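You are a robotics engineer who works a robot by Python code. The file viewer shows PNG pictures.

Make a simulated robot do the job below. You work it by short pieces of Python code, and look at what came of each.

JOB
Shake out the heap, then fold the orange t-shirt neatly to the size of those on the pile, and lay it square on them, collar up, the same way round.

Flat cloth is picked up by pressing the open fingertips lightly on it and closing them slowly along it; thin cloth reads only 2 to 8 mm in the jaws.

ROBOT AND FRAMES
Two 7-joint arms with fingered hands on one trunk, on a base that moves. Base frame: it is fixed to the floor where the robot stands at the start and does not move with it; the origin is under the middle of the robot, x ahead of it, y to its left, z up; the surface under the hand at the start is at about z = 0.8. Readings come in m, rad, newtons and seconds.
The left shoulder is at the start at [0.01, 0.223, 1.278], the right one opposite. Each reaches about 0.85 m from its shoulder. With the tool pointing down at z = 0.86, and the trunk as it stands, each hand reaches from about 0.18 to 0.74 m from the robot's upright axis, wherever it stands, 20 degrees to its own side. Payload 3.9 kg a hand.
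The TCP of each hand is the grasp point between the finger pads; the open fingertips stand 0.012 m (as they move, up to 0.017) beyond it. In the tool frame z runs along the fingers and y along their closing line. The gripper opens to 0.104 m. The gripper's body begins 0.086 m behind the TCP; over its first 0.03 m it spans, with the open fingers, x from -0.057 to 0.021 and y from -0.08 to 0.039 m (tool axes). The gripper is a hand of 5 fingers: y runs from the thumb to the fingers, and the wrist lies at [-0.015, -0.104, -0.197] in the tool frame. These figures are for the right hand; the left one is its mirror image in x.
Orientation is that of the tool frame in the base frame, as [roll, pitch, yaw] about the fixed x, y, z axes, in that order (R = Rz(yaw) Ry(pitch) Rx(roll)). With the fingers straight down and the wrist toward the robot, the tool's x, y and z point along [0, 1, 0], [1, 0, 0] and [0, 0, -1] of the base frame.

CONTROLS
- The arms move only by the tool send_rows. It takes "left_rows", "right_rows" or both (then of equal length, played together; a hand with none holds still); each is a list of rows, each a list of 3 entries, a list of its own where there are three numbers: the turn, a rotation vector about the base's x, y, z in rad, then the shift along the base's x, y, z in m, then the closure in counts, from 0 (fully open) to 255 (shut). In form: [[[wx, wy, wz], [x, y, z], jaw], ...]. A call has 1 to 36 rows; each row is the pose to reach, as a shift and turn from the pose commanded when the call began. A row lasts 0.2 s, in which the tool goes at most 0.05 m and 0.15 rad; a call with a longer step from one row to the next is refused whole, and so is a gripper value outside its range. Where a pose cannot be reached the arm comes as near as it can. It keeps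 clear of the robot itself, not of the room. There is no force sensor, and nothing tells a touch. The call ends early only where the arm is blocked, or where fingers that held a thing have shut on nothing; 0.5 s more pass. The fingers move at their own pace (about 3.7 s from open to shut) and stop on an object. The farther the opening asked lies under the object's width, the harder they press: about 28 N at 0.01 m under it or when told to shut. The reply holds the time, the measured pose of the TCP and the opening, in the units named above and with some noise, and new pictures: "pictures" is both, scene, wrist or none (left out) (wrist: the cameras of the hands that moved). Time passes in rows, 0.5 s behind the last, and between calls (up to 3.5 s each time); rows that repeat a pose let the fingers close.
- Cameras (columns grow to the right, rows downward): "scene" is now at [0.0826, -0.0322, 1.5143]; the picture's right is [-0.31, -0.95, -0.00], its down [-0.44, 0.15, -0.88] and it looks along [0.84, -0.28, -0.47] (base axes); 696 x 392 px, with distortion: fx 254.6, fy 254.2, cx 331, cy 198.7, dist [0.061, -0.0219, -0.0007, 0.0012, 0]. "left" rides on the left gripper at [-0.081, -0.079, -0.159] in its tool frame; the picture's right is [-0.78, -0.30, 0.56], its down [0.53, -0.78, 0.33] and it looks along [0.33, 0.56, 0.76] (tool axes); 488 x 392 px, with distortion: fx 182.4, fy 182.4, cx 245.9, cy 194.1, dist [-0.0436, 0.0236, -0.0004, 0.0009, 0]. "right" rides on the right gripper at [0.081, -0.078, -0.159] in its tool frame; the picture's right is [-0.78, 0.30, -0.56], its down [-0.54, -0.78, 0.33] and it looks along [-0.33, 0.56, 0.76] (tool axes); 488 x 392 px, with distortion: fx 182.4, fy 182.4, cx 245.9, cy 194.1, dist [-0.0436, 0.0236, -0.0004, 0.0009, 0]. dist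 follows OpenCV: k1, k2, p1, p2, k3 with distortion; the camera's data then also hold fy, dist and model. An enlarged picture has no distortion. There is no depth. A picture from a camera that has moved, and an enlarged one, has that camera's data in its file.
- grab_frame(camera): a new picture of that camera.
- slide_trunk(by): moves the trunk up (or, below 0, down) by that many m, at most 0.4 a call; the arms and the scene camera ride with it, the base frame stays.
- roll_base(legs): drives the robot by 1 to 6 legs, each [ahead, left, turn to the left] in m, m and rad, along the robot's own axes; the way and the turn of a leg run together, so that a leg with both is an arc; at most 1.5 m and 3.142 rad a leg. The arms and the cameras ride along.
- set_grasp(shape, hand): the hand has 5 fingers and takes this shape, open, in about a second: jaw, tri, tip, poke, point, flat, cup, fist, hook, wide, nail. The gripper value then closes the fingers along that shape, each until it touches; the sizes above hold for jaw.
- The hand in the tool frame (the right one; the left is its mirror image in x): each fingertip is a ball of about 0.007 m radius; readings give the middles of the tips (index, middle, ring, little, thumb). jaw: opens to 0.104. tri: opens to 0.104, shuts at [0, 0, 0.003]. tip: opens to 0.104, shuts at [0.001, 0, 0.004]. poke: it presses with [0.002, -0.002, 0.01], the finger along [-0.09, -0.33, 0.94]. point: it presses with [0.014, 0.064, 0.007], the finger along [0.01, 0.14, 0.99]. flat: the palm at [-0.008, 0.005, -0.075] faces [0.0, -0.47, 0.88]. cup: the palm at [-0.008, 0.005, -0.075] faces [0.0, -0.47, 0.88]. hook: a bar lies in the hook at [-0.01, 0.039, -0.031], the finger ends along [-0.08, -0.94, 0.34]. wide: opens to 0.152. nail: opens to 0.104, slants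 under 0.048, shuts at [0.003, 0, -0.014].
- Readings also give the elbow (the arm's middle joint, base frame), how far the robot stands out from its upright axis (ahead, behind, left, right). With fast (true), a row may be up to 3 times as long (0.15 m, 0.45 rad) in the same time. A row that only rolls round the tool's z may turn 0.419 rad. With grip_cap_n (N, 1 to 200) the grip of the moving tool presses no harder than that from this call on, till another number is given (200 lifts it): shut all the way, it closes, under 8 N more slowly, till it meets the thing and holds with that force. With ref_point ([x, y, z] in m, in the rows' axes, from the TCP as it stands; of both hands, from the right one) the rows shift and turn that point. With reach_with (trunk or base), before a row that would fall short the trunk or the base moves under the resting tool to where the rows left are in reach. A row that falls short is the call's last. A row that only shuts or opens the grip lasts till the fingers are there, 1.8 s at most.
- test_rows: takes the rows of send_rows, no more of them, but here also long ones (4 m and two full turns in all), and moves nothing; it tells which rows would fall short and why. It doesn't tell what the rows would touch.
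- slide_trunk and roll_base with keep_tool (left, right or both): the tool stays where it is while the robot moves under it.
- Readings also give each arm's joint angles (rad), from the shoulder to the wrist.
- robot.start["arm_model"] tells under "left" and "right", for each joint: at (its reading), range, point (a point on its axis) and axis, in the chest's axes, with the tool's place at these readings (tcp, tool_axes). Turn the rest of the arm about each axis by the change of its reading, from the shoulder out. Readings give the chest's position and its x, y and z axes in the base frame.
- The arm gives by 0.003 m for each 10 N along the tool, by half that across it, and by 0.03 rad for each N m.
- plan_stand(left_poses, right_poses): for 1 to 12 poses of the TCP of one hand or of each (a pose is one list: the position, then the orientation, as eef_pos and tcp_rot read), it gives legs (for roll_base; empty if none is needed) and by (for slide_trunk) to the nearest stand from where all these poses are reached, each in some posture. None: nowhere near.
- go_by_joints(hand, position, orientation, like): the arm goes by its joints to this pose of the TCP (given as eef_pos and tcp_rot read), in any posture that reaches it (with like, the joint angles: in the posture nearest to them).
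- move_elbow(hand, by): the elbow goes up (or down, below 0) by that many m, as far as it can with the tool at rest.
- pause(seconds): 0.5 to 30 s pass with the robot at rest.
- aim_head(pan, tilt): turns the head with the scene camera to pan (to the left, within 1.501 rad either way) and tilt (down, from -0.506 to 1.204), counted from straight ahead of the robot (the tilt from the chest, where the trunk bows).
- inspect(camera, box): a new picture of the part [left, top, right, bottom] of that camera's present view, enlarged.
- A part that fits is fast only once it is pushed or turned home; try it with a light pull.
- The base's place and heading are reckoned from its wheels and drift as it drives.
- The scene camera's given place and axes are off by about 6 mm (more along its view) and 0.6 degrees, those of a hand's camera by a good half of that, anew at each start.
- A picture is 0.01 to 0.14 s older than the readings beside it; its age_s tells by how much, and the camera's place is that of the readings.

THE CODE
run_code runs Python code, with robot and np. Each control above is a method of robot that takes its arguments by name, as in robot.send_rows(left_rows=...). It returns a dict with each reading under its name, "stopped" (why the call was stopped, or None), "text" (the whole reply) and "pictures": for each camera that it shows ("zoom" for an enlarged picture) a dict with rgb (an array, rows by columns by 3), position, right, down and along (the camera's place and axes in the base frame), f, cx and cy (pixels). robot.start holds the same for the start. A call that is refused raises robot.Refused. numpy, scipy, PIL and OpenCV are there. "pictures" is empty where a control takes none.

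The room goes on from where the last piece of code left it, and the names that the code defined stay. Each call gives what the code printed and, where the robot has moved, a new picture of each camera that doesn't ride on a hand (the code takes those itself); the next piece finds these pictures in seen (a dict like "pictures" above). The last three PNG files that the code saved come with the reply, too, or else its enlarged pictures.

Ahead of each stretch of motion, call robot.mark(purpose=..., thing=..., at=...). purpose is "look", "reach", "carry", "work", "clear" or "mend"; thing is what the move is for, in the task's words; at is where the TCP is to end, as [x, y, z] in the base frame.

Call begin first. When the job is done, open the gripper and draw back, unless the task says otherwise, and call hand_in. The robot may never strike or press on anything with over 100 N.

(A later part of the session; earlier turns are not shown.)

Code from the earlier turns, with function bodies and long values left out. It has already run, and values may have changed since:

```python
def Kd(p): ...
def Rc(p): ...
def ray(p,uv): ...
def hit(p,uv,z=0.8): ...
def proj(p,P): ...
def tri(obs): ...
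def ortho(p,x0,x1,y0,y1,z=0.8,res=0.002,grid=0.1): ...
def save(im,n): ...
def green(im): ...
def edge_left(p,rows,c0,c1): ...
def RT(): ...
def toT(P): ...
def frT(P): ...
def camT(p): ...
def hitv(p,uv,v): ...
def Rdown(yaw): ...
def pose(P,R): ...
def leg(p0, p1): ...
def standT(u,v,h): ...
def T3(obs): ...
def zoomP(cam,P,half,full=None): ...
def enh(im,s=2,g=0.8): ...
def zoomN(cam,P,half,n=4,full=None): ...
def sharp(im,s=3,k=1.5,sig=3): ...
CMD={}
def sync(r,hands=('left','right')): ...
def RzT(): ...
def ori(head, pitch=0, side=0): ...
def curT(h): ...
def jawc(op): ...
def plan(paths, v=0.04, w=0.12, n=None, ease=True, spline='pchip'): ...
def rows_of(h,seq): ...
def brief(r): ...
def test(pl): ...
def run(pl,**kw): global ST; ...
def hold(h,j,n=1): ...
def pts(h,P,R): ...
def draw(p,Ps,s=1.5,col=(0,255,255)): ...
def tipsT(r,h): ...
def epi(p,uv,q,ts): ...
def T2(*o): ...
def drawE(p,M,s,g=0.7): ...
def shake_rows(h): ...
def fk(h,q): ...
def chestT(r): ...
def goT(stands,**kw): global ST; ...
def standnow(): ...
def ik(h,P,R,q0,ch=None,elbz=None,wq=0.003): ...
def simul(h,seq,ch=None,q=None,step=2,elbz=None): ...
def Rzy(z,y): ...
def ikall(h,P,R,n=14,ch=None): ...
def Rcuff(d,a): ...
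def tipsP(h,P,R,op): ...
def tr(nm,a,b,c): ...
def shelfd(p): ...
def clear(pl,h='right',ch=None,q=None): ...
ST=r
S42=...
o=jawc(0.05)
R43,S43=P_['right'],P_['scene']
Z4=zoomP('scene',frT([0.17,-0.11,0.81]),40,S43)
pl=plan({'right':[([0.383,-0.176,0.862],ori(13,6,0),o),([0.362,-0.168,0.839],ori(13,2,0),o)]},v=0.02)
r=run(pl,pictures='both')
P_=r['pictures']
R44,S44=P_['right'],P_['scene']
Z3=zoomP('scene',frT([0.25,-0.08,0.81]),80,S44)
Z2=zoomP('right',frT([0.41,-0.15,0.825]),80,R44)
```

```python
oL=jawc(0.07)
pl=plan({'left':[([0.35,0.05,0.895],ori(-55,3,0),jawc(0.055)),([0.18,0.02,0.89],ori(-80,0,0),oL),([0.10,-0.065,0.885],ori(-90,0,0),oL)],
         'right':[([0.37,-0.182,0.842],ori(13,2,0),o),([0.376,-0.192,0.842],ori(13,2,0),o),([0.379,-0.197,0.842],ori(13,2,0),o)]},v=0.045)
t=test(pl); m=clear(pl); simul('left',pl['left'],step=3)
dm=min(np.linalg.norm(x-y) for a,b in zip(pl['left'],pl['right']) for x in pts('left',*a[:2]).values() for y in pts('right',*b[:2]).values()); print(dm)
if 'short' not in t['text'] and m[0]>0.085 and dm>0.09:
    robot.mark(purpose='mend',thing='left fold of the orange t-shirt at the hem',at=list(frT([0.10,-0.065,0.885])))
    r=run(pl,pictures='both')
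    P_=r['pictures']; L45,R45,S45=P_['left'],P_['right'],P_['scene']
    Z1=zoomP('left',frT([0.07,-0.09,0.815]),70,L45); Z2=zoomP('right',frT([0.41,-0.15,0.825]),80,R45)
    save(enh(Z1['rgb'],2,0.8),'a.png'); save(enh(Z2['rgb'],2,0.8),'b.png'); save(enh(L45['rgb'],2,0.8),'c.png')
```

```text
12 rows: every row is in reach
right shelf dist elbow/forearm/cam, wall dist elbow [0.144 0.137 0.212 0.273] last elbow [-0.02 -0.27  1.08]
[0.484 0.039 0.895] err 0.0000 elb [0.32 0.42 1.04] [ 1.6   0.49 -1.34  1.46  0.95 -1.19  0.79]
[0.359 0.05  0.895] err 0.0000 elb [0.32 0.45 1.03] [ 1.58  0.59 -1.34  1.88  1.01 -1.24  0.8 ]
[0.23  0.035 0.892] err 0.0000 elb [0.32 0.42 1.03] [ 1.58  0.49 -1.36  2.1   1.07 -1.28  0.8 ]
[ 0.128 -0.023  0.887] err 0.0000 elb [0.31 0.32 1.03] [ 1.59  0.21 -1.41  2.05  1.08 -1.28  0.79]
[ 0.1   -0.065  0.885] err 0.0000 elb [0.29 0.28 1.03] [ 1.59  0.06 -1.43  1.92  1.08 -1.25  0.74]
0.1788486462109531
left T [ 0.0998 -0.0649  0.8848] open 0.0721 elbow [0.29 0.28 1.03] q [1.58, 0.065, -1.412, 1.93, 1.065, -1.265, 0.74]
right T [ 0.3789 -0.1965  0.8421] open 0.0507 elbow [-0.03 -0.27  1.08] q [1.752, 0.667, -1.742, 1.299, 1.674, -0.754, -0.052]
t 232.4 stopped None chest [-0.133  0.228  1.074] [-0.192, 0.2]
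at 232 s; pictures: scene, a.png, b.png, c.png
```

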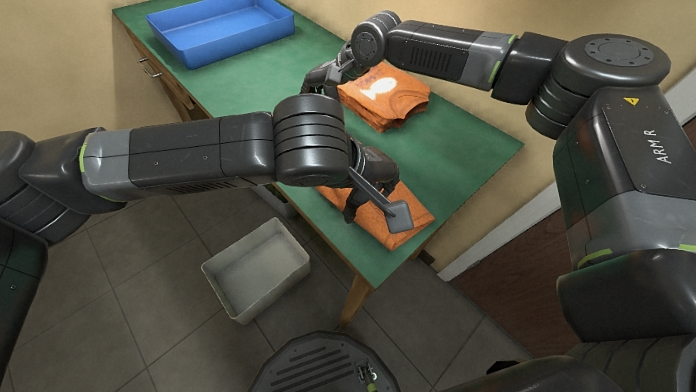

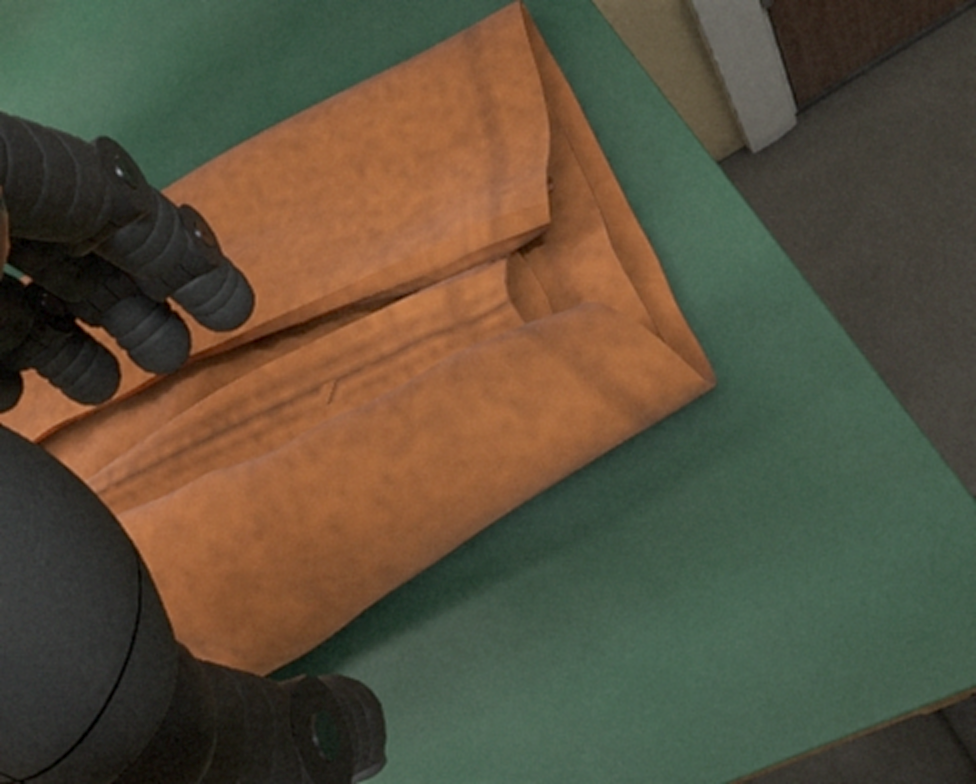

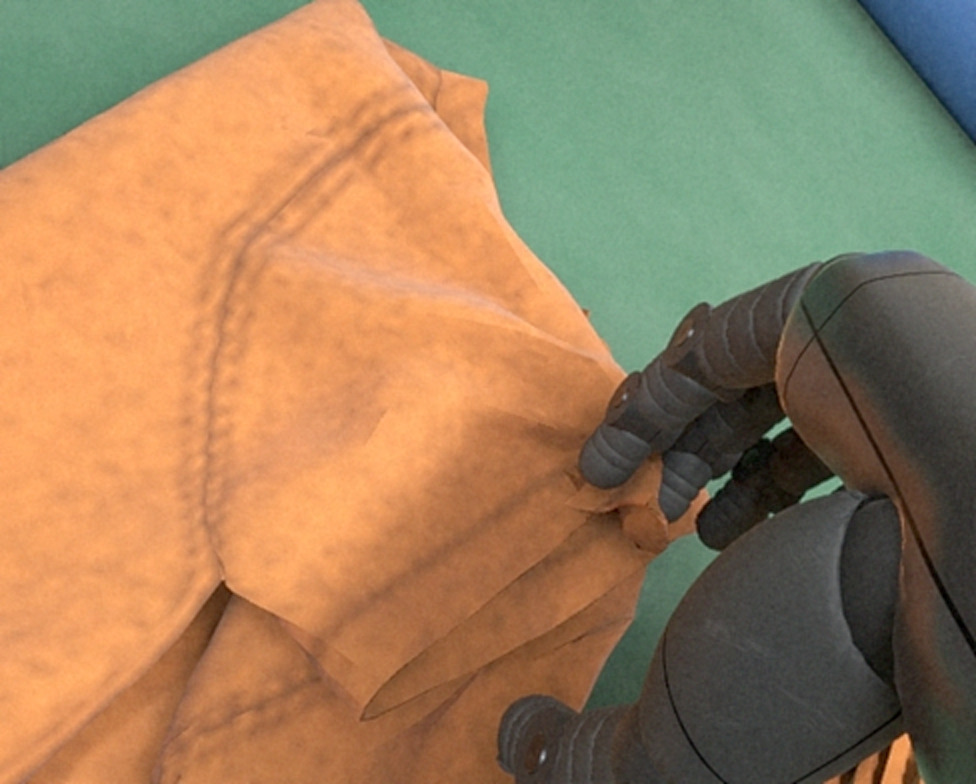

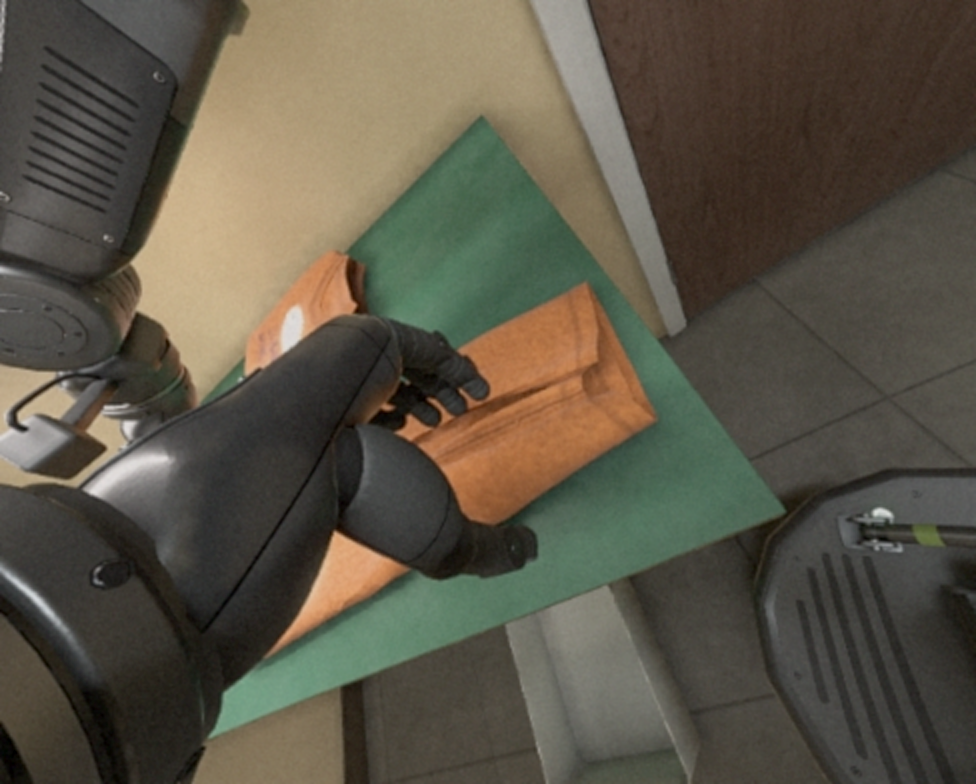

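```python
for uv in [(600,305),(520,325),(430,375),(300,440),(130,510),(713,385),(507,260),(548,225),(520,2)]:
    print(uv,[toT(hit(Z1,np.array(uv)/2,z))[0].round(3) for z in (0.805,0.815,0.825)])
for uv in [(1065,700),(1040,660),(960,572),(850,445),(1045,763),(1075,642),(1250,605)]:
    print(uv,[toT(hit(Z3,np.array(uv)/2,z))[0].round(3) for z in (0.805,0.815,0.825)])
print(T2((Z1,(600,305),2),(Z3,(1065,700),2)),T2((Z1,(713,385),2),(Z3,(1045,763),2)),T2((Z1,(507,260),2),(Z3,(1075,642),2)))
```

```text
(600, 305) [array([ 0.037, -0.099,  0.805]), array([ 0.036, -0.094,  0.815]), array([ 0.036, -0.09 ,  0.825])]
(520, 325) [array([ 0.057, -0.106,  0.805]), array([ 0.055, -0.101,  0.815]), array([ 0.053, -0.096,  0.825])]
(430, 375) [array([ 0.084, -0.107,  0.805]), array([ 0.081, -0.102,  0.815]), array([ 0.078, -0.097,  0.825])]
(300, 440) [array([ 0.127, -0.11 ,  0.805]), array([ 0.122, -0.105,  0.815]), array([ 0.117, -0.1  ,  0.825])]
(130, 510) [array([ 0.19 , -0.121,  0.805]), array([ 0.182, -0.115,  0.815]), array([ 0.175, -0.109,  0.825])]
(713, 385) [array([ 0.025, -0.068,  0.805]), array([ 0.025, -0.064,  0.815]), array([ 0.025, -0.061,  0.825])]
(507, 260) [array([ 0.052, -0.124,  0.805]), array([ 0.05 , -0.118,  0.815]), array([ 0.049, -0.112,  0.825])]
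(548, 225) [array([ 0.038, -0.126,  0.805]), array([ 0.037, -0.12 ,  0.815]), array([ 0.036, -0.115,  0.825])]
(520, 2) [array([ 0.012, -0.195,  0.805]), array([ 0.012, -0.186,  0.815]), array([ 0.012, -0.177,  0.825])]
(1065, 700) [array([ 0.038, -0.095,  0.805]), array([ 0.036, -0.09 ,  0.815]), array([ 0.035, -0.084,  0.825])]
(1040, 660) [array([ 0.056, -0.101,  0.805]), array([ 0.055, -0.095,  0.815]), array([ 0.053, -0.09 ,  0.825])]
(960, 572) [array([ 0.107, -0.106,  0.805]), array([ 0.104, -0.1  ,  0.815]), array([ 0.101, -0.094,  0.825])]
(850, 445) [array([ 0.185, -0.115,  0.805]), array([ 0.181, -0.109,  0.815]), array([ 0.176, -0.103,  0.825])]
(1045, 763) [array([ 0.025, -0.069,  0.805]), array([ 0.024, -0.064,  0.815]), array([ 0.023, -0.059,  0.825])]
(1075, 642) [array([ 0.053, -0.118,  0.805]), array([ 0.051, -0.112,  0.815]), array([ 0.049, -0.106,  0.825])]
(1250, 605) [array([ 0.016, -0.19 ,  0.805]), array([ 0.015, -0.182,  0.815]), array([ 0.014, -0.175,  0.825])]
(array([ 0.0405, -0.1106,  0.7786]), array([0.0014, 0.0014])) (array([ 0.025 , -0.0671,  0.8079]), array([0.0003, 0.0003])) (array([ 0.058 , -0.1435,  0.7671]), array([0.0025, 0.0025]))
at 232 s; pictures: none, as the robot has not moved
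```

```python
oL=jawc(0.024); RL=ori(-94,0,0)
robot.mark(purpose='mend',thing='left fold of the orange t-shirt at the hem',at=list(frT([0.074,-0.093,0.827])))
pl=plan({'left':[([0.08,-0.088,0.862],RL,jawc(0.03)),([0.074,-0.093,0.845],RL,oL),([0.074,-0.093,0.827],RL,oL)]},v=0.012)
r=run(pl,pictures='both')
P_=r['pictures']; L46,S46=P_['left'],P_['scene']
Z1=zoomP('left',frT([0.07,-0.09,0.82]),50,L46); Z3=zoomP('scene',frT([0.07,-0.10,0.815]),26,S46)
save(enh(Z1['rgb'],2,0.7),'a.png'); save(enh(Z3['rgb'],2,0.7),'b.png'); print(tipsT(r,'left'))
```

```text
left T [ 0.0743 -0.0929  0.8265] open 0.0229 elbow [0.27 0.26 1.  ] q [1.492, -0.028, -1.525, 1.82, 0.97, -1.157, 0.684]
right T [ 0.3791 -0.1966  0.8417] open 0.0507 elbow [-0.03 -0.27  1.08] q [1.751, 0.665, -1.742, 1.295, 1.676, -0.754, -0.054]
t 234.3 stopped None chest [-0.133  0.228  1.075] [-0.192, 0.2]
[[ 0.0667 -0.1118  0.8225]
 [ 0.0842 -0.1123  0.8224]
 [ 0.1003 -0.1158  0.8261]
 [ 0.1146 -0.117   0.839 ]
 [ 0.0753 -0.0734  0.8238]]
at 234 s; pictures: scene, a.png, b.png
```

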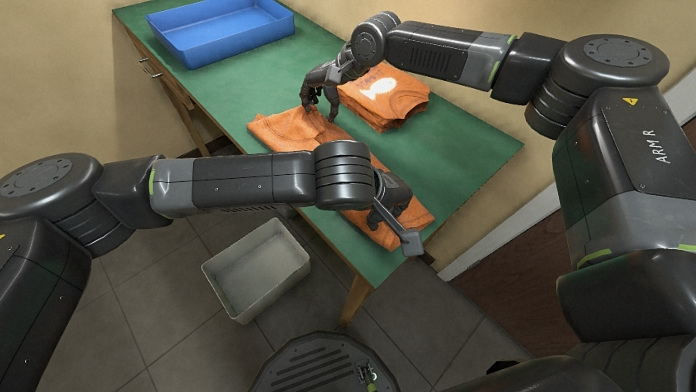

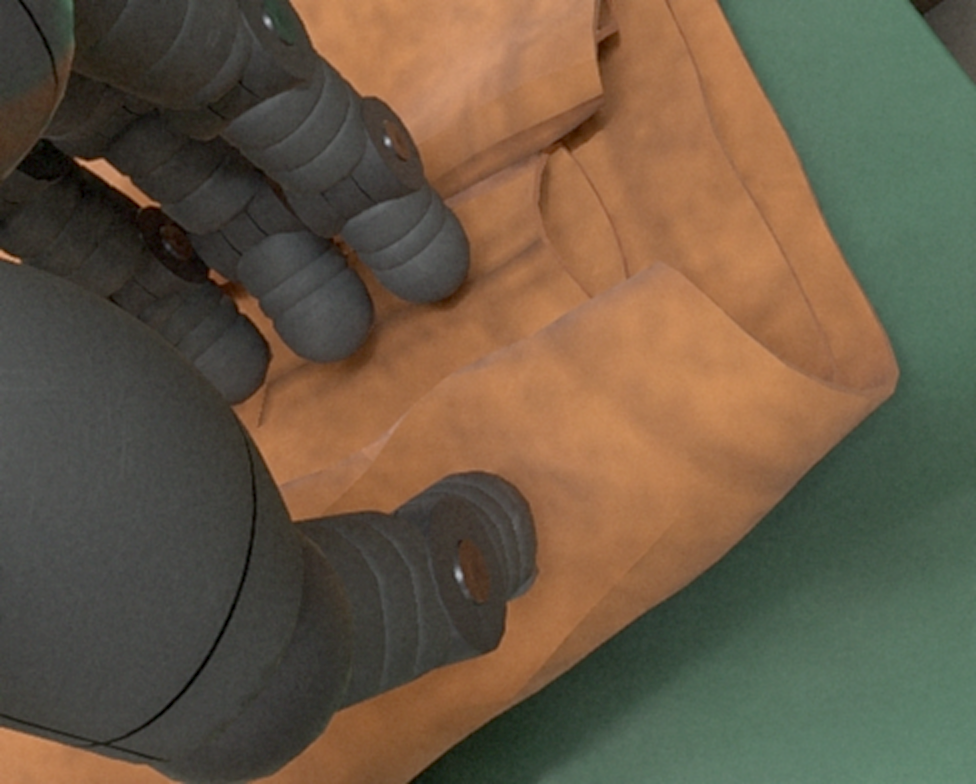

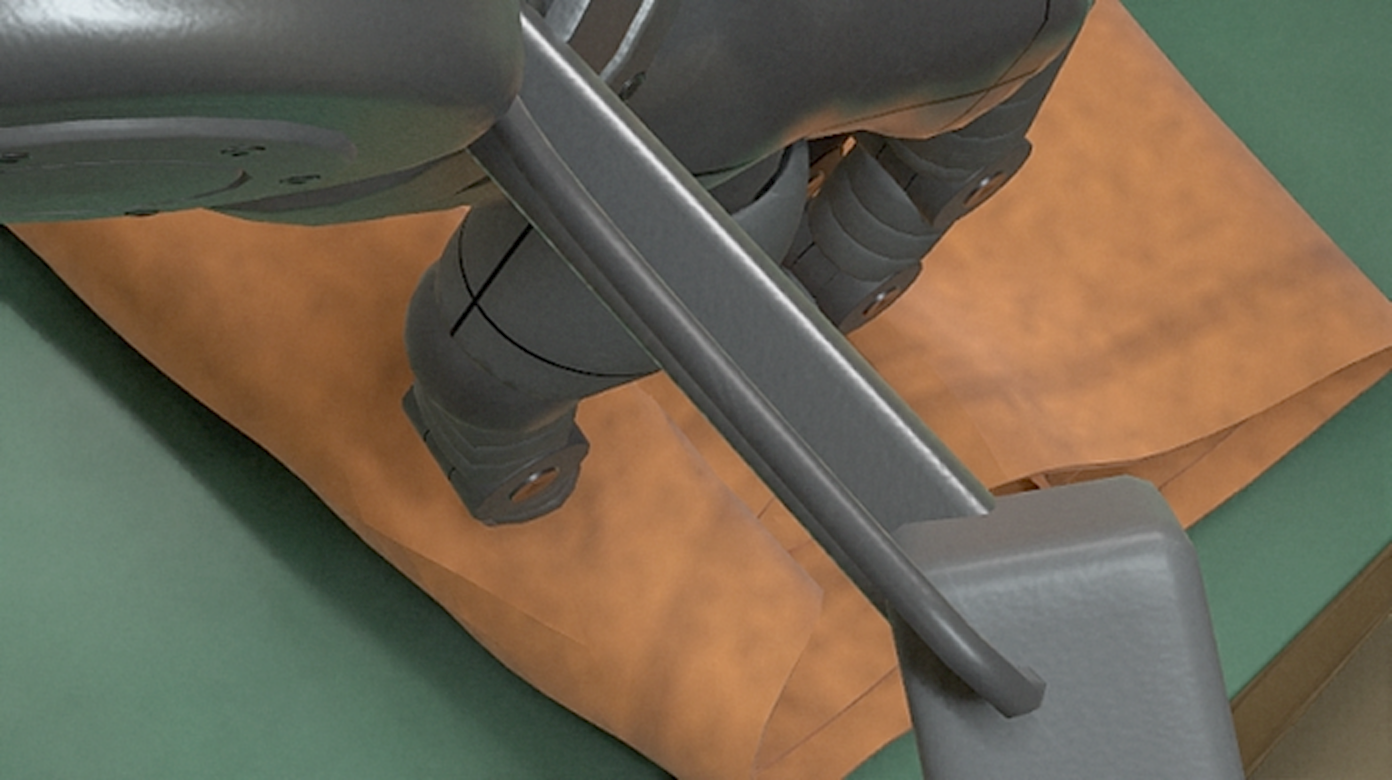

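```python
robot.mark(purpose='mend',thing='left fold of the orange t-shirt at the hem',at=list(frT([0.066,-0.04,0.838])))
Pg=[0.074,-0.092,0.823]
r=run({'left':[(Pg,RL,oL),(Pg,RL,255),(Pg,RL,255)]})
pl=plan({'left':[([0.071,-0.072,0.841],RL,255),([0.066,-0.04,0.838],ori(-92,-5,0),255)]},v=0.018)
r=run(pl,pictures='both')
P_=r['pictures']; L47,S47=P_['left'],P_['scene']
Z1=zoomP('left',frT([0.07,-0.06,0.82]),70,L47); Z3=zoomP('scene',frT([0.2,-0.10,0.815]),70,S47)
save(enh(Z1['rgb'],2,0.7),'a.png'); save(enh(Z3['rgb'],2,0.7),'b.png'); print(tipsT(r,'left'))
```

```text
left T [ 0.0736 -0.0917  0.8229] open 0.0 elbow [0.27 0.26 1.  ] q [1.484, -0.024, -1.532, 1.824, 0.96, -1.154, 0.686]
right T [ 0.3791 -0.1966  0.8416] open 0.0507 elbow [-0.03 -0.27  1.08] q [1.751, 0.665, -1.742, 1.295, 1.676, -0.754, -0.054]
t 236.6 stopped None chest [-0.133  0.228  1.075] [-0.192, 0.2]
left T [ 0.0663 -0.0394  0.8382] open 0.0 elbow [0.29 0.27 1.01] q [1.543, 0.031, -1.513, 1.986, 1.035, -1.29, 0.801]
right T [ 0.3792 -0.1967  0.8418] open 0.0507 elbow [-0.03 -0.27  1.08] q [1.756, 0.667, -1.74, 1.299, 1.674, -0.756, -0.052]
t 238.1 stopped None chest [-0.132  0.228  1.073] [-0.192, 0.2]
[[ 0.0599 -0.0428  0.8327]
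 [ 0.0732 -0.0439  0.8337]
 [ 0.094  -0.0398  0.8388]
 [ 0.1085 -0.0448  0.8511]
 [ 0.0663 -0.0313  0.8351]]
at 238 s; pictures: scene, a.png, b.png
```

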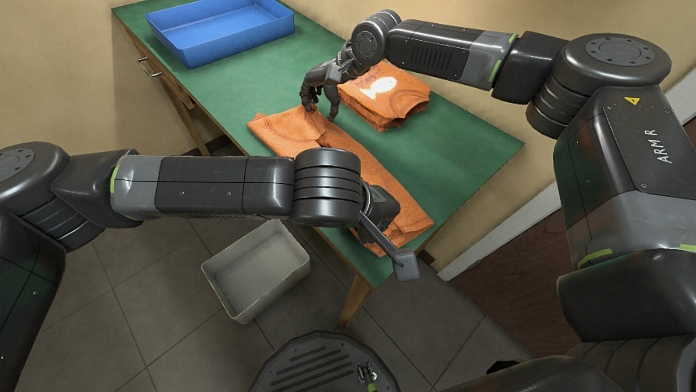

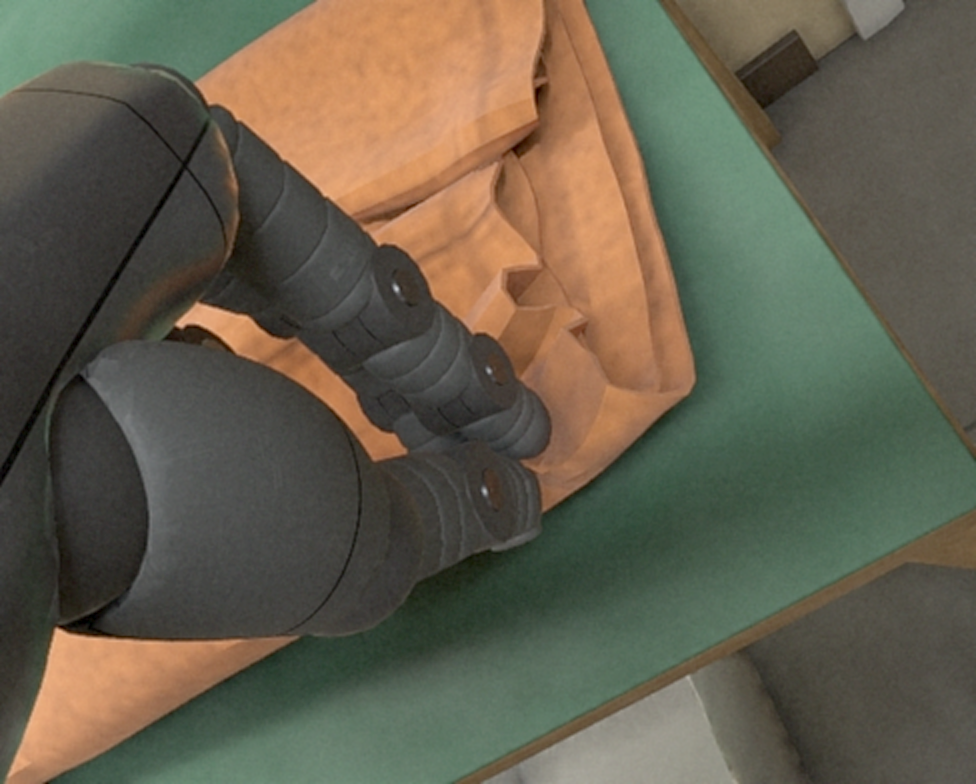

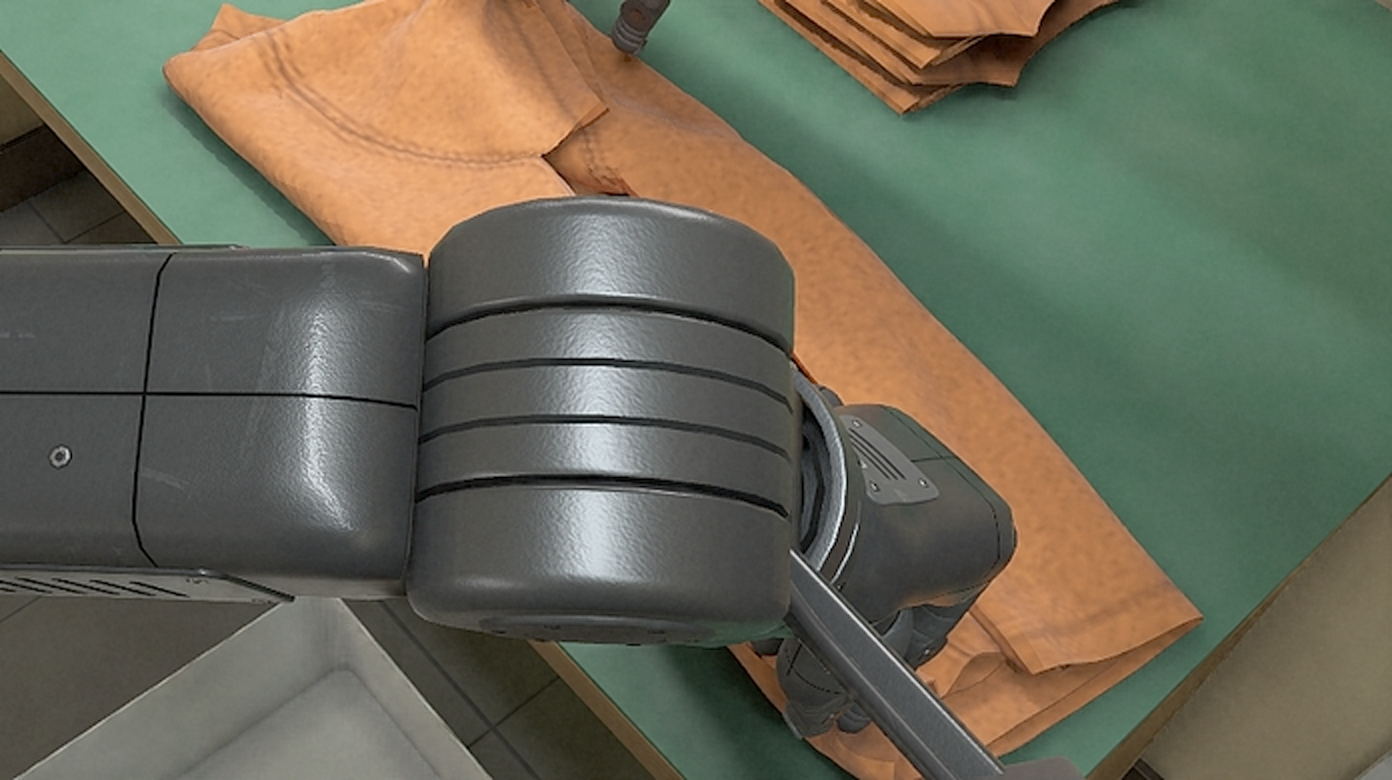

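```python
Z2=zoomP('left',frT([0.05,-0.07,0.815]),36,L47); Z4=zoomP('scene',frT([0.05,-0.08,0.815]),22,S47)
save(enh(Z2['rgb'],2,0.8),'a.png'); save(enh(Z4['rgb'],2,0.8),'b.png')
Rx=robot.grab_frame(camera='right')['pictures']['right']
save(np.hstack([ortho(camT(p),-0.02,0.58,-0.30,0.08,0.805,0.0008,0.05) for p in (S47,L47,Rx)]),'c.png')
```

```text
at 239 s; pictures: a.png, b.png, c.png
```

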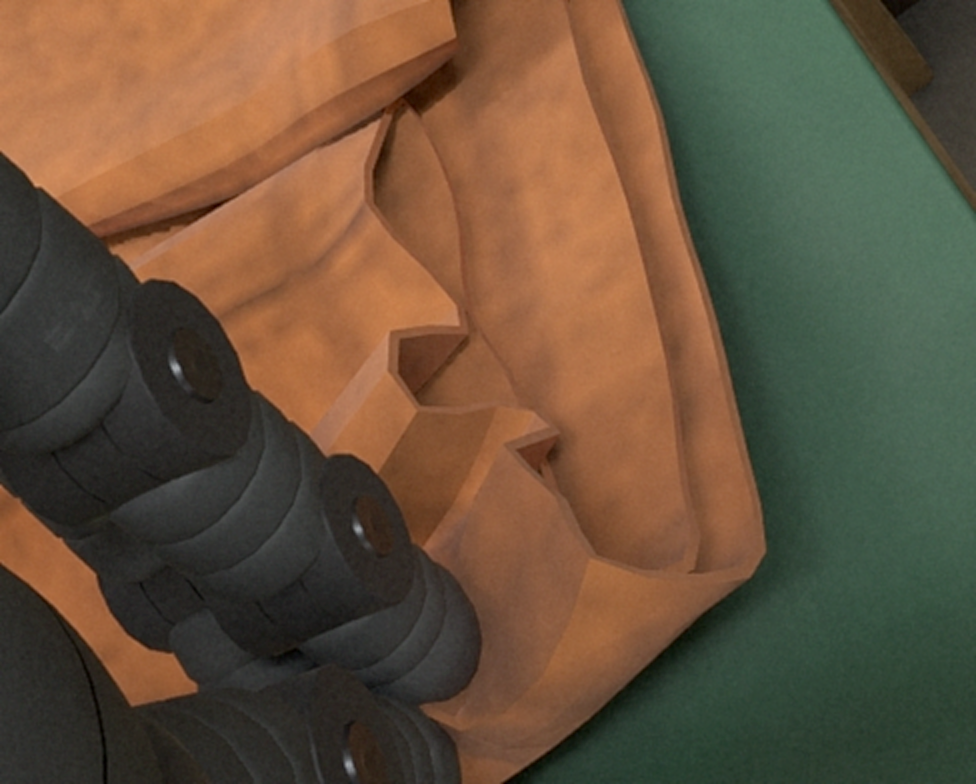

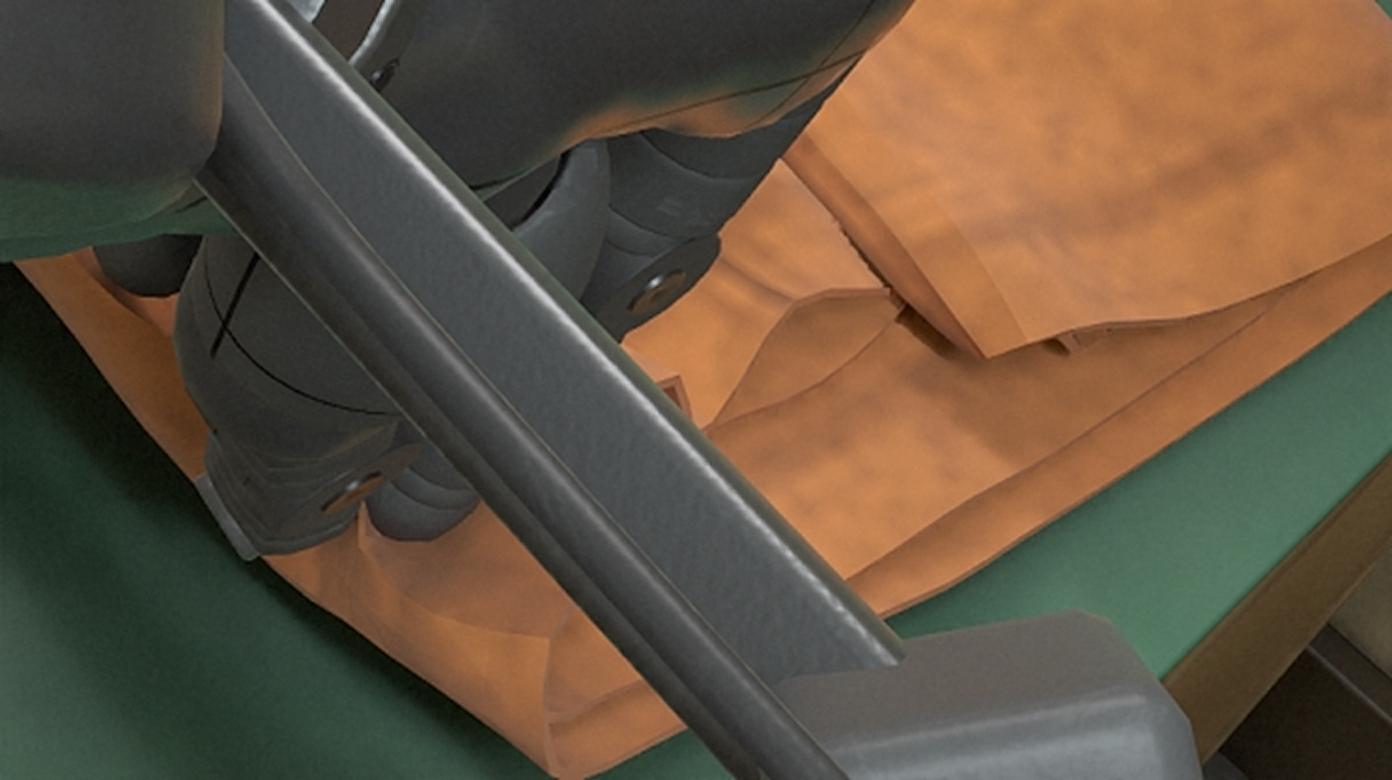

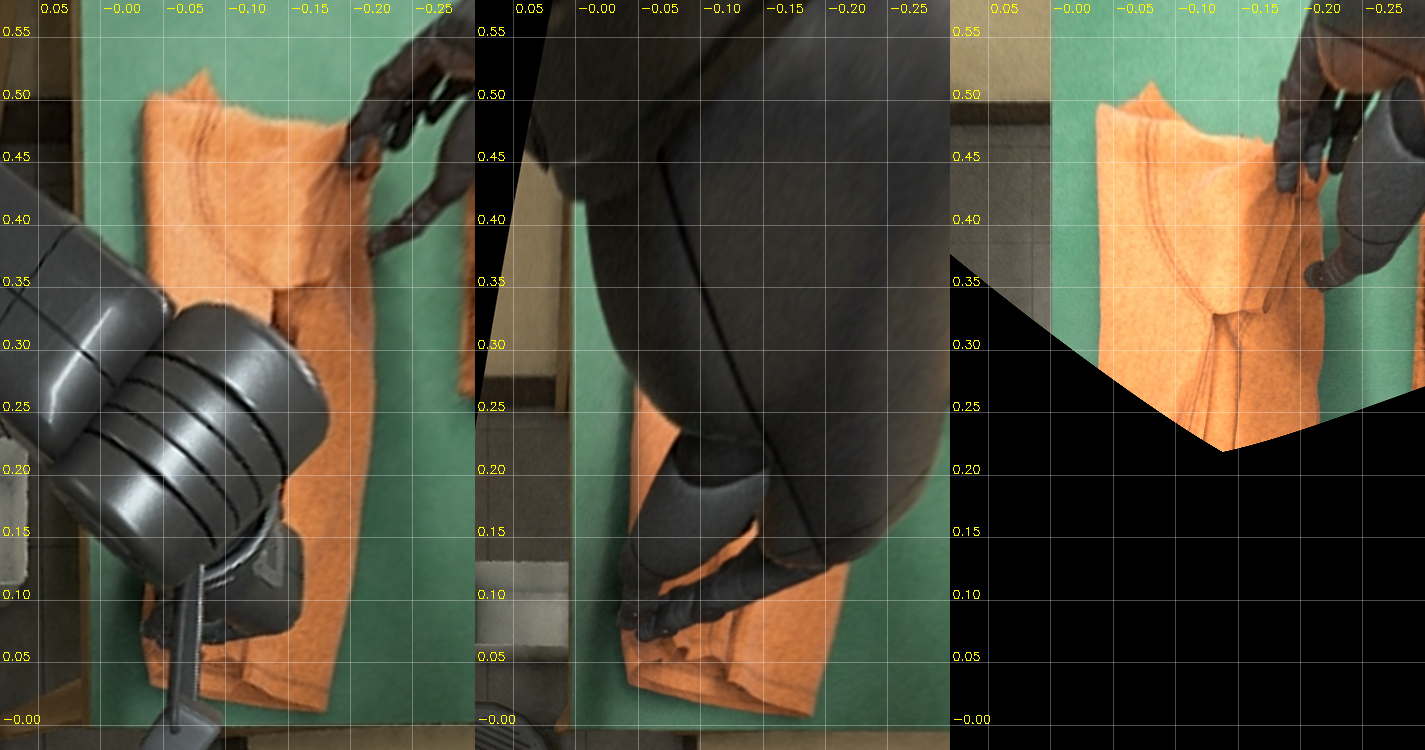

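```python
robot.mark(purpose='mend',thing='left fold of the orange t-shirt at the hem',at=list(frT([0.064,-0.008,0.821])))
Rr=ori(-92,-8,0)
pl=plan({'left':[([0.064,-0.008,0.821],Rr,255)]},v=0.015)
r=run(pl)
robot.mark(purpose='clear',thing='left fold of the orange t-shirt at the hem',at=list(frT([0.068,0.005,0.85])))
oL=jawc(0.03)
r=run({'left':[([0.064,-0.005,0.8215],Rr,jawc(0.008)),([0.064,-0.002,0.822],Rr,jawc(0.014)),([0.064,0.001,0.823],Rr,jawc(0.02)),([0.064,0.004,0.825],Rr,jawc(0.026)),([0.065,0.006,0.83],Rr,oL),([0.066,0.006,0.838],Rr,oL),([0.068,0.006,0.846],Rr,oL)]},pictures='both')
P_=r['pictures']; L48,S48=P_['left'],P_['scene']
Z1=zoomP('left',frT([0.07,-0.04,0.82]),70,L48); Z3=zoomP('scene',frT([0.2,-0.10,0.815]),70,S48)
save(enh(Z1['rgb'],2,0.7),'a.png'); save(enh(Z3['rgb'],2,0.9),'b.png'); print(tipsT(r,'left'))
Rx=robot.grab_frame(camera='right')['pictures']['right']
save(np.hstack([ortho(camT(p),-0.02,0.58,-0.30,0.08,0.805,0.0008,0.05) for p in (S48,L48,Rx)]),'c.png')
```

```text
left T [ 0.064  -0.0077  0.8207] open 0.0 elbow [0.29 0.29 1.  ] q [1.52, 0.079, -1.546, 2.065, 1.031, -1.319, 0.827]
right T [ 0.3791 -0.1965  0.8415] open 0.0502 elbow [-0.03 -0.27  1.07] q [1.754, 0.667, -1.74, 1.299, 1.676, -0.756, -0.054]
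t 239.8 stopped None chest [-0.133  0.228  1.073] [-0.192, 0.2]
left T [0.068  0.0062 0.8461] open 0.031 elbow [0.3  0.3  1.02] q [1.559, 0.113, -1.489, 2.117, 1.096, -1.358, 0.831]
right T [ 0.3791 -0.1966  0.8416] open 0.0506 elbow [-0.03 -0.27  1.07] q [1.754, 0.667, -1.74, 1.299, 1.676, -0.756, -0.054]
t 241.6 stopped None chest [-0.133  0.228  1.073] [-0.192, 0.2]
[[ 0.0613 -0.0148  0.8389]
 [ 0.0788 -0.0153  0.839 ]
 [ 0.0951 -0.0158  0.8431]
 [ 0.1099 -0.0213  0.8545]
 [ 0.0689  0.0293  0.8459]]
at 242 s; pictures: scene, a.png, b.png, c.png
```

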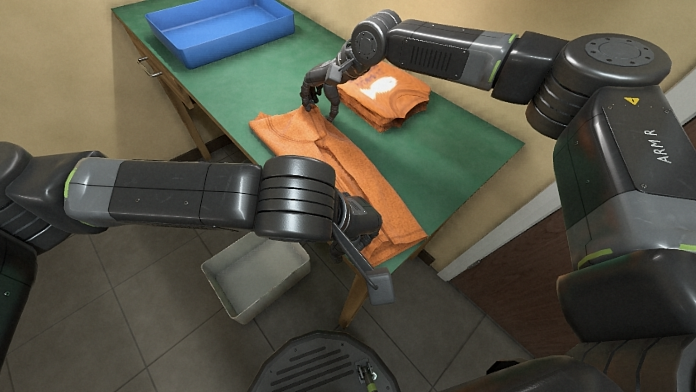

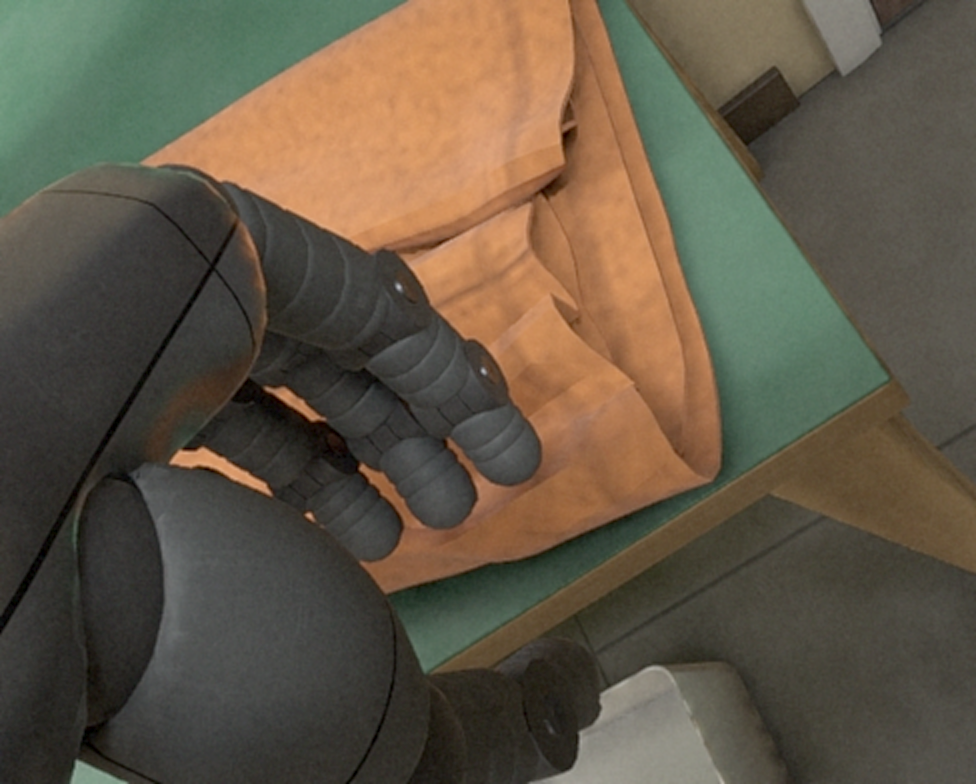

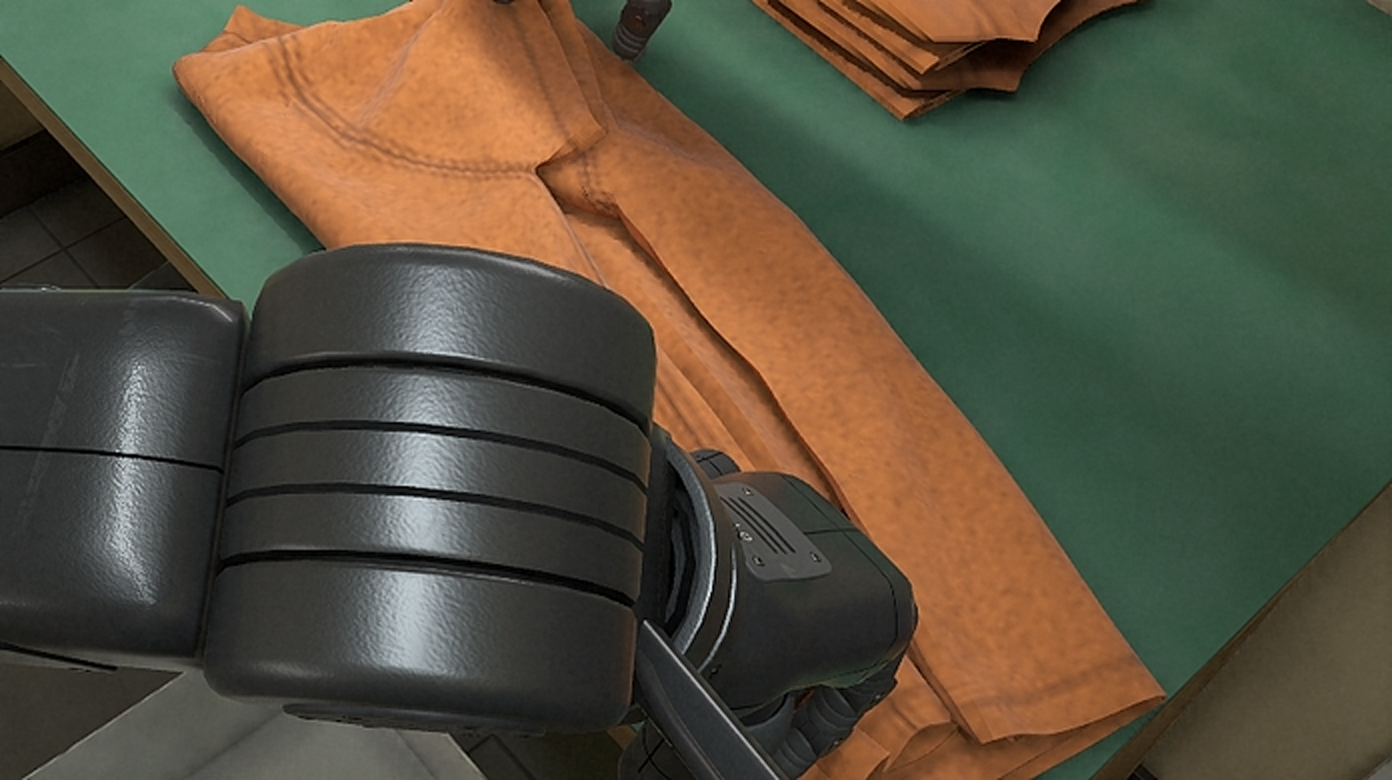

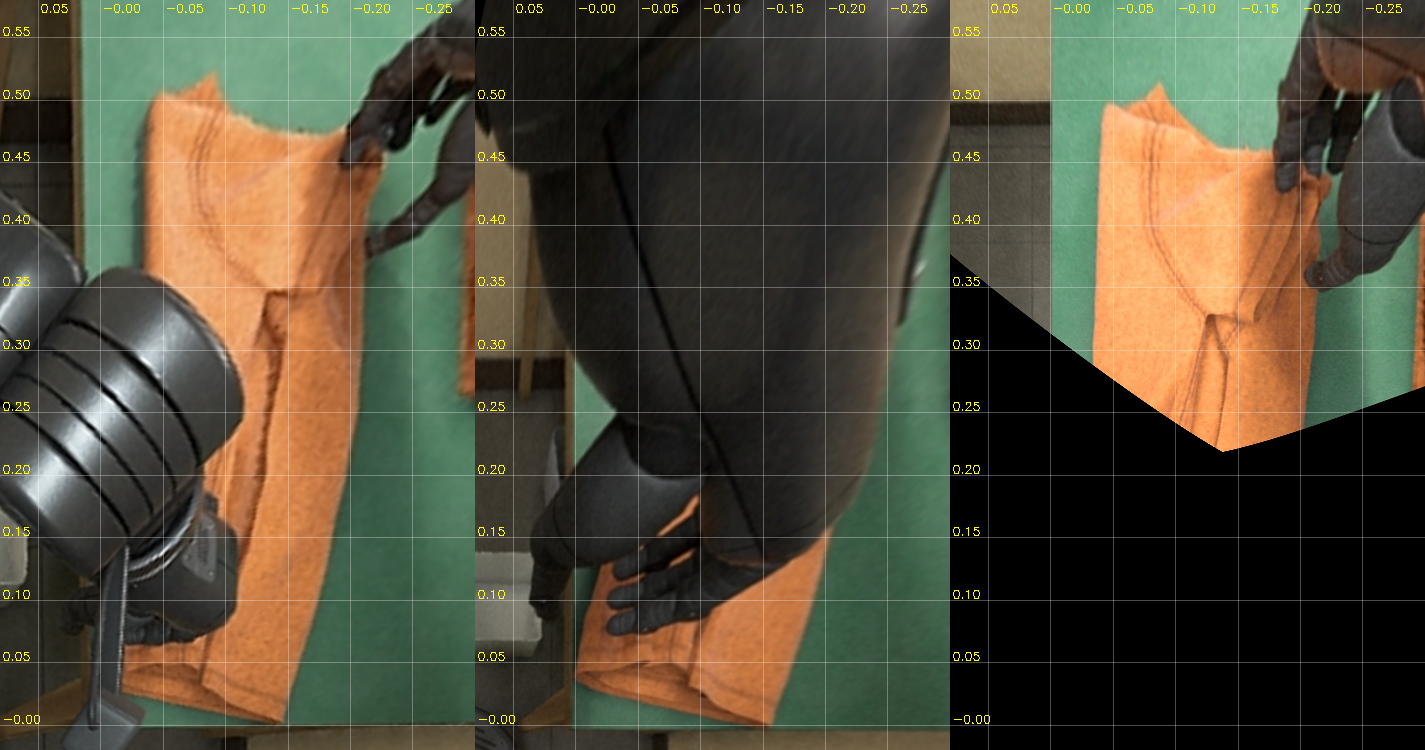

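```python
robot.mark(purpose='mend',thing='left sleeve of the orange t-shirt',at=list(frT([0.379,-0.197,0.842])))
r=robot.set_grasp(shape='tip',hand='right'); ST=r; brief(r); print(tipsT(r,'right')); print(r['right_fingertips'])
R49=robot.grab_frame(camera='right')['pictures']['right']; S49=robot.grab_frame(camera='scene')['pictures']['scene']
Z2=zoomP('right',frT([0.41,-0.17,0.83]),80,R49); Z3=zoomP('scene',frT([0.42,-0.15,0.83]),36,S49)
save(enh(Z2['rgb'],2,0.8),'a.png'); save(enh(Z3['rgb'],2,0.9),'b.png')
```

```text
left T [0.0679 0.0062 0.8459] open 0.031 elbow [0.3  0.3  1.02] q [1.559, 0.113, -1.491, 2.117, 1.096, -1.358, 0.831]
right T [ 0.3791 -0.1966  0.8416] open 0.1017 elbow [-0.03 -0.27  1.07] q [1.754, 0.668, -1.74, 1.299, 1.676, -0.756, -0.054]
t 242.9 stopped None chest [-0.133  0.228  1.073] [-0.192, 0.2]
[[ 0.4351 -0.1828  0.841 ]
 [ 0.3754 -0.206   0.8833]
 [ 0.3762 -0.2233  0.8933]
 [ 0.3764 -0.2348  0.8992]
 [ 0.3214 -0.209   0.8381]]
[[0.0008, 0.0576, 0.0027], [-0.0082, -0.0042, -0.0419], [-0.0252, -0.0069, -0.0521], [-0.0365, -0.0091, -0.0581], [0.0009, -0.0591, 0.0013]]
at 243 s; pictures: scene, a.png, b.png
```

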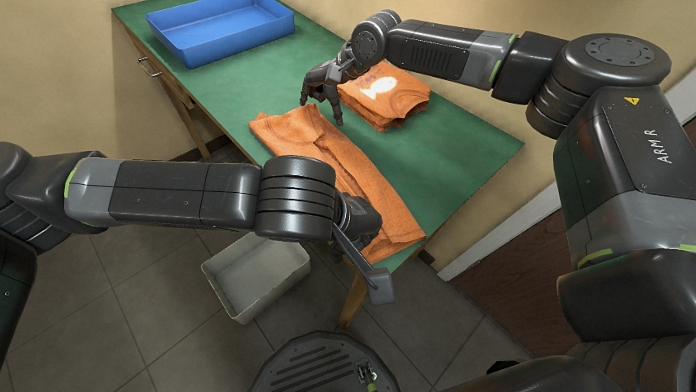

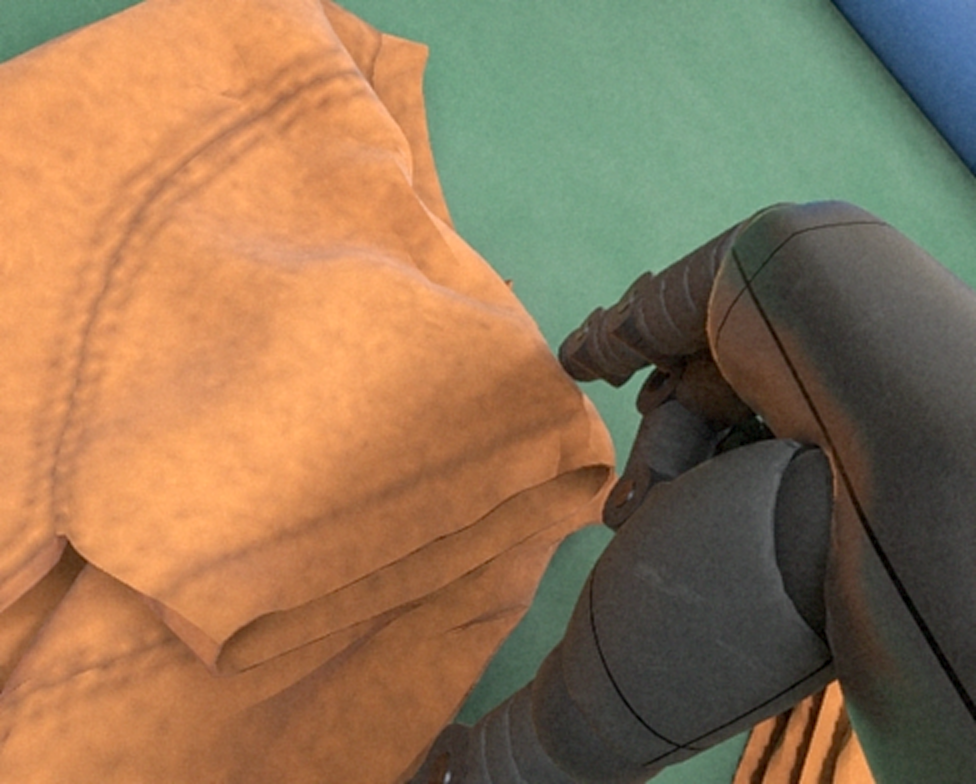

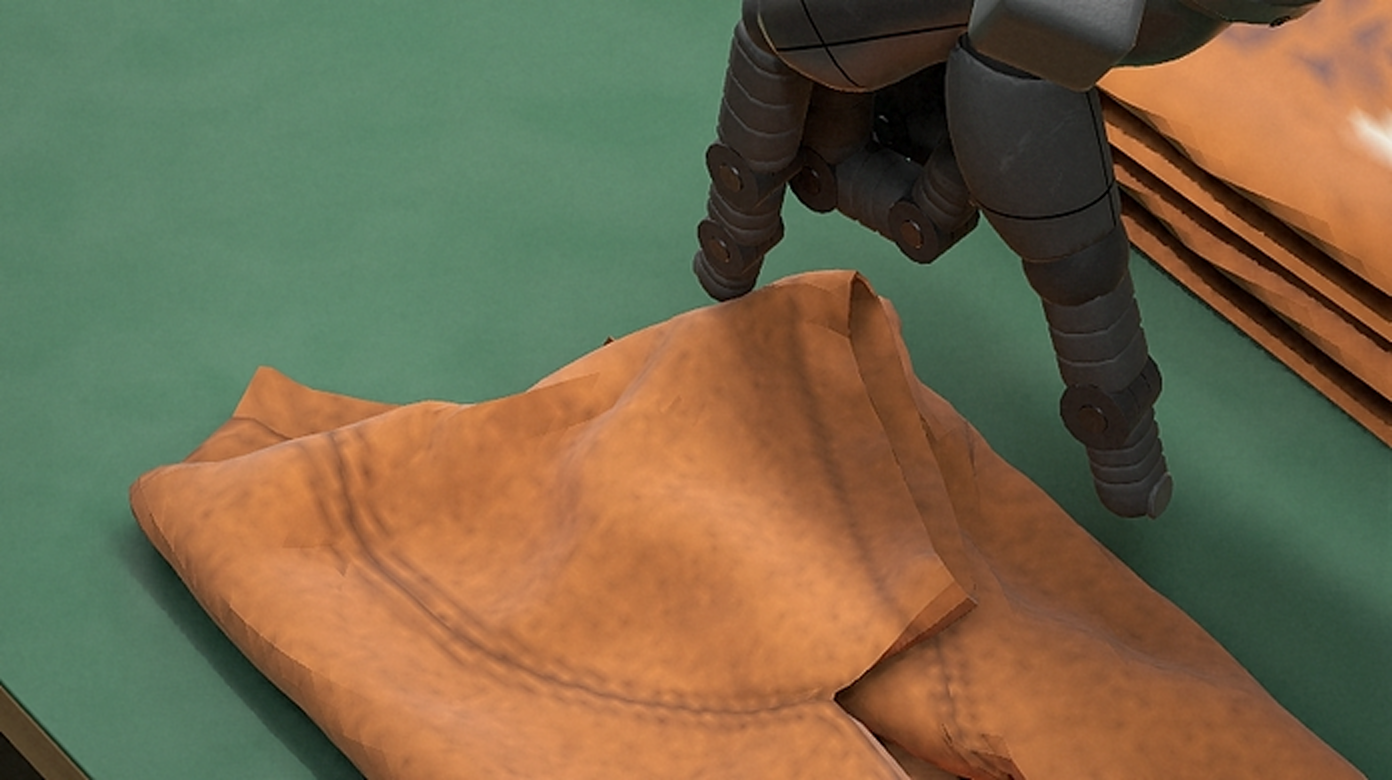

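```python
CMD['right'][2]=0.0
oL=jawc(0.04)
pl=plan({'left':[([0.10,0.012,0.885],ori(-86,-3,0),oL),([0.30,0.02,0.895],ori(-60,3,0),oL),([0.475,-0.03,0.885],ori(-35,4,0),oL)],
         'right':[([0.382,-0.20,0.865],ori(13,3,0),0),([0.40,-0.215,0.882],ori(13,4,0),0),([0.42,-0.228,0.885],ori(13,5,0),0)]},v=0.045)
t=test(pl); m=clear(pl)
dm=min(np.linalg.norm(x-y) for a,b in zip(pl['left'],pl['right']) for x in pts('left',*a[:2]).values() for y in pts('right',*b[:2]).values()); print(dm)
if 'short' not in t['text'] and m[0]>0.085 and dm>0.09:
    robot.mark(purpose='reach',thing='shoulder corners of the orange t-shirt',at=list(frT([0.475,-0.03,0.885])))
    r=run(pl,pictures='both')
    P_=r['pictures']; L50,R50,S50=P_['left'],P_['right'],P_['scene']
    Z3=zoomP('scene',frT([0.25,-0.08,0.81]),84,S50)
    Z1=zoomP('left',frT([0.47,-0.12,0.81]),85,L50); Z2=zoomP('right',frT([0.45,-0.17,0.81]),75,R50)
    save(np.hstack([enh(Z1['rgb'],1.6,0.8),enh(Z2['rgb'],1.6,0.8)]),'a.png'); save(enh(Z3['rgb'],2,0.9),'b.png')
    save(np.hstack([ortho(camT(p),-0.02,0.58,-0.30,0.08,0.805,0.0008,0.05) for p in (S50,L50,R50)]),'c.png')
```

```text
12 rows: every row is in reach
right shelf dist elbow/forearm/cam, wall dist elbow [0.138 0.114 0.164 0.277] last elbow [ 0.   -0.25  1.08]
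0.13240187382578159
left T [ 0.4745 -0.0301  0.8846] open 0.0404 elbow [0.31 0.34 1.04] q [1.595, 0.267, -1.347, 1.257, 0.885, -1.215, 0.843]
right T [ 0.4202 -0.2272  0.8844] open 0.1019 elbow [-0.   -0.25  1.08] q [1.756, 0.572, -1.644, 1.03, 1.813, -0.829, -0.279]
t 249.1 stopped None chest [-0.132  0.229  1.075] [-0.192, 0.2]
at 249 s; pictures: scene, a.png, b.png, c.png
```

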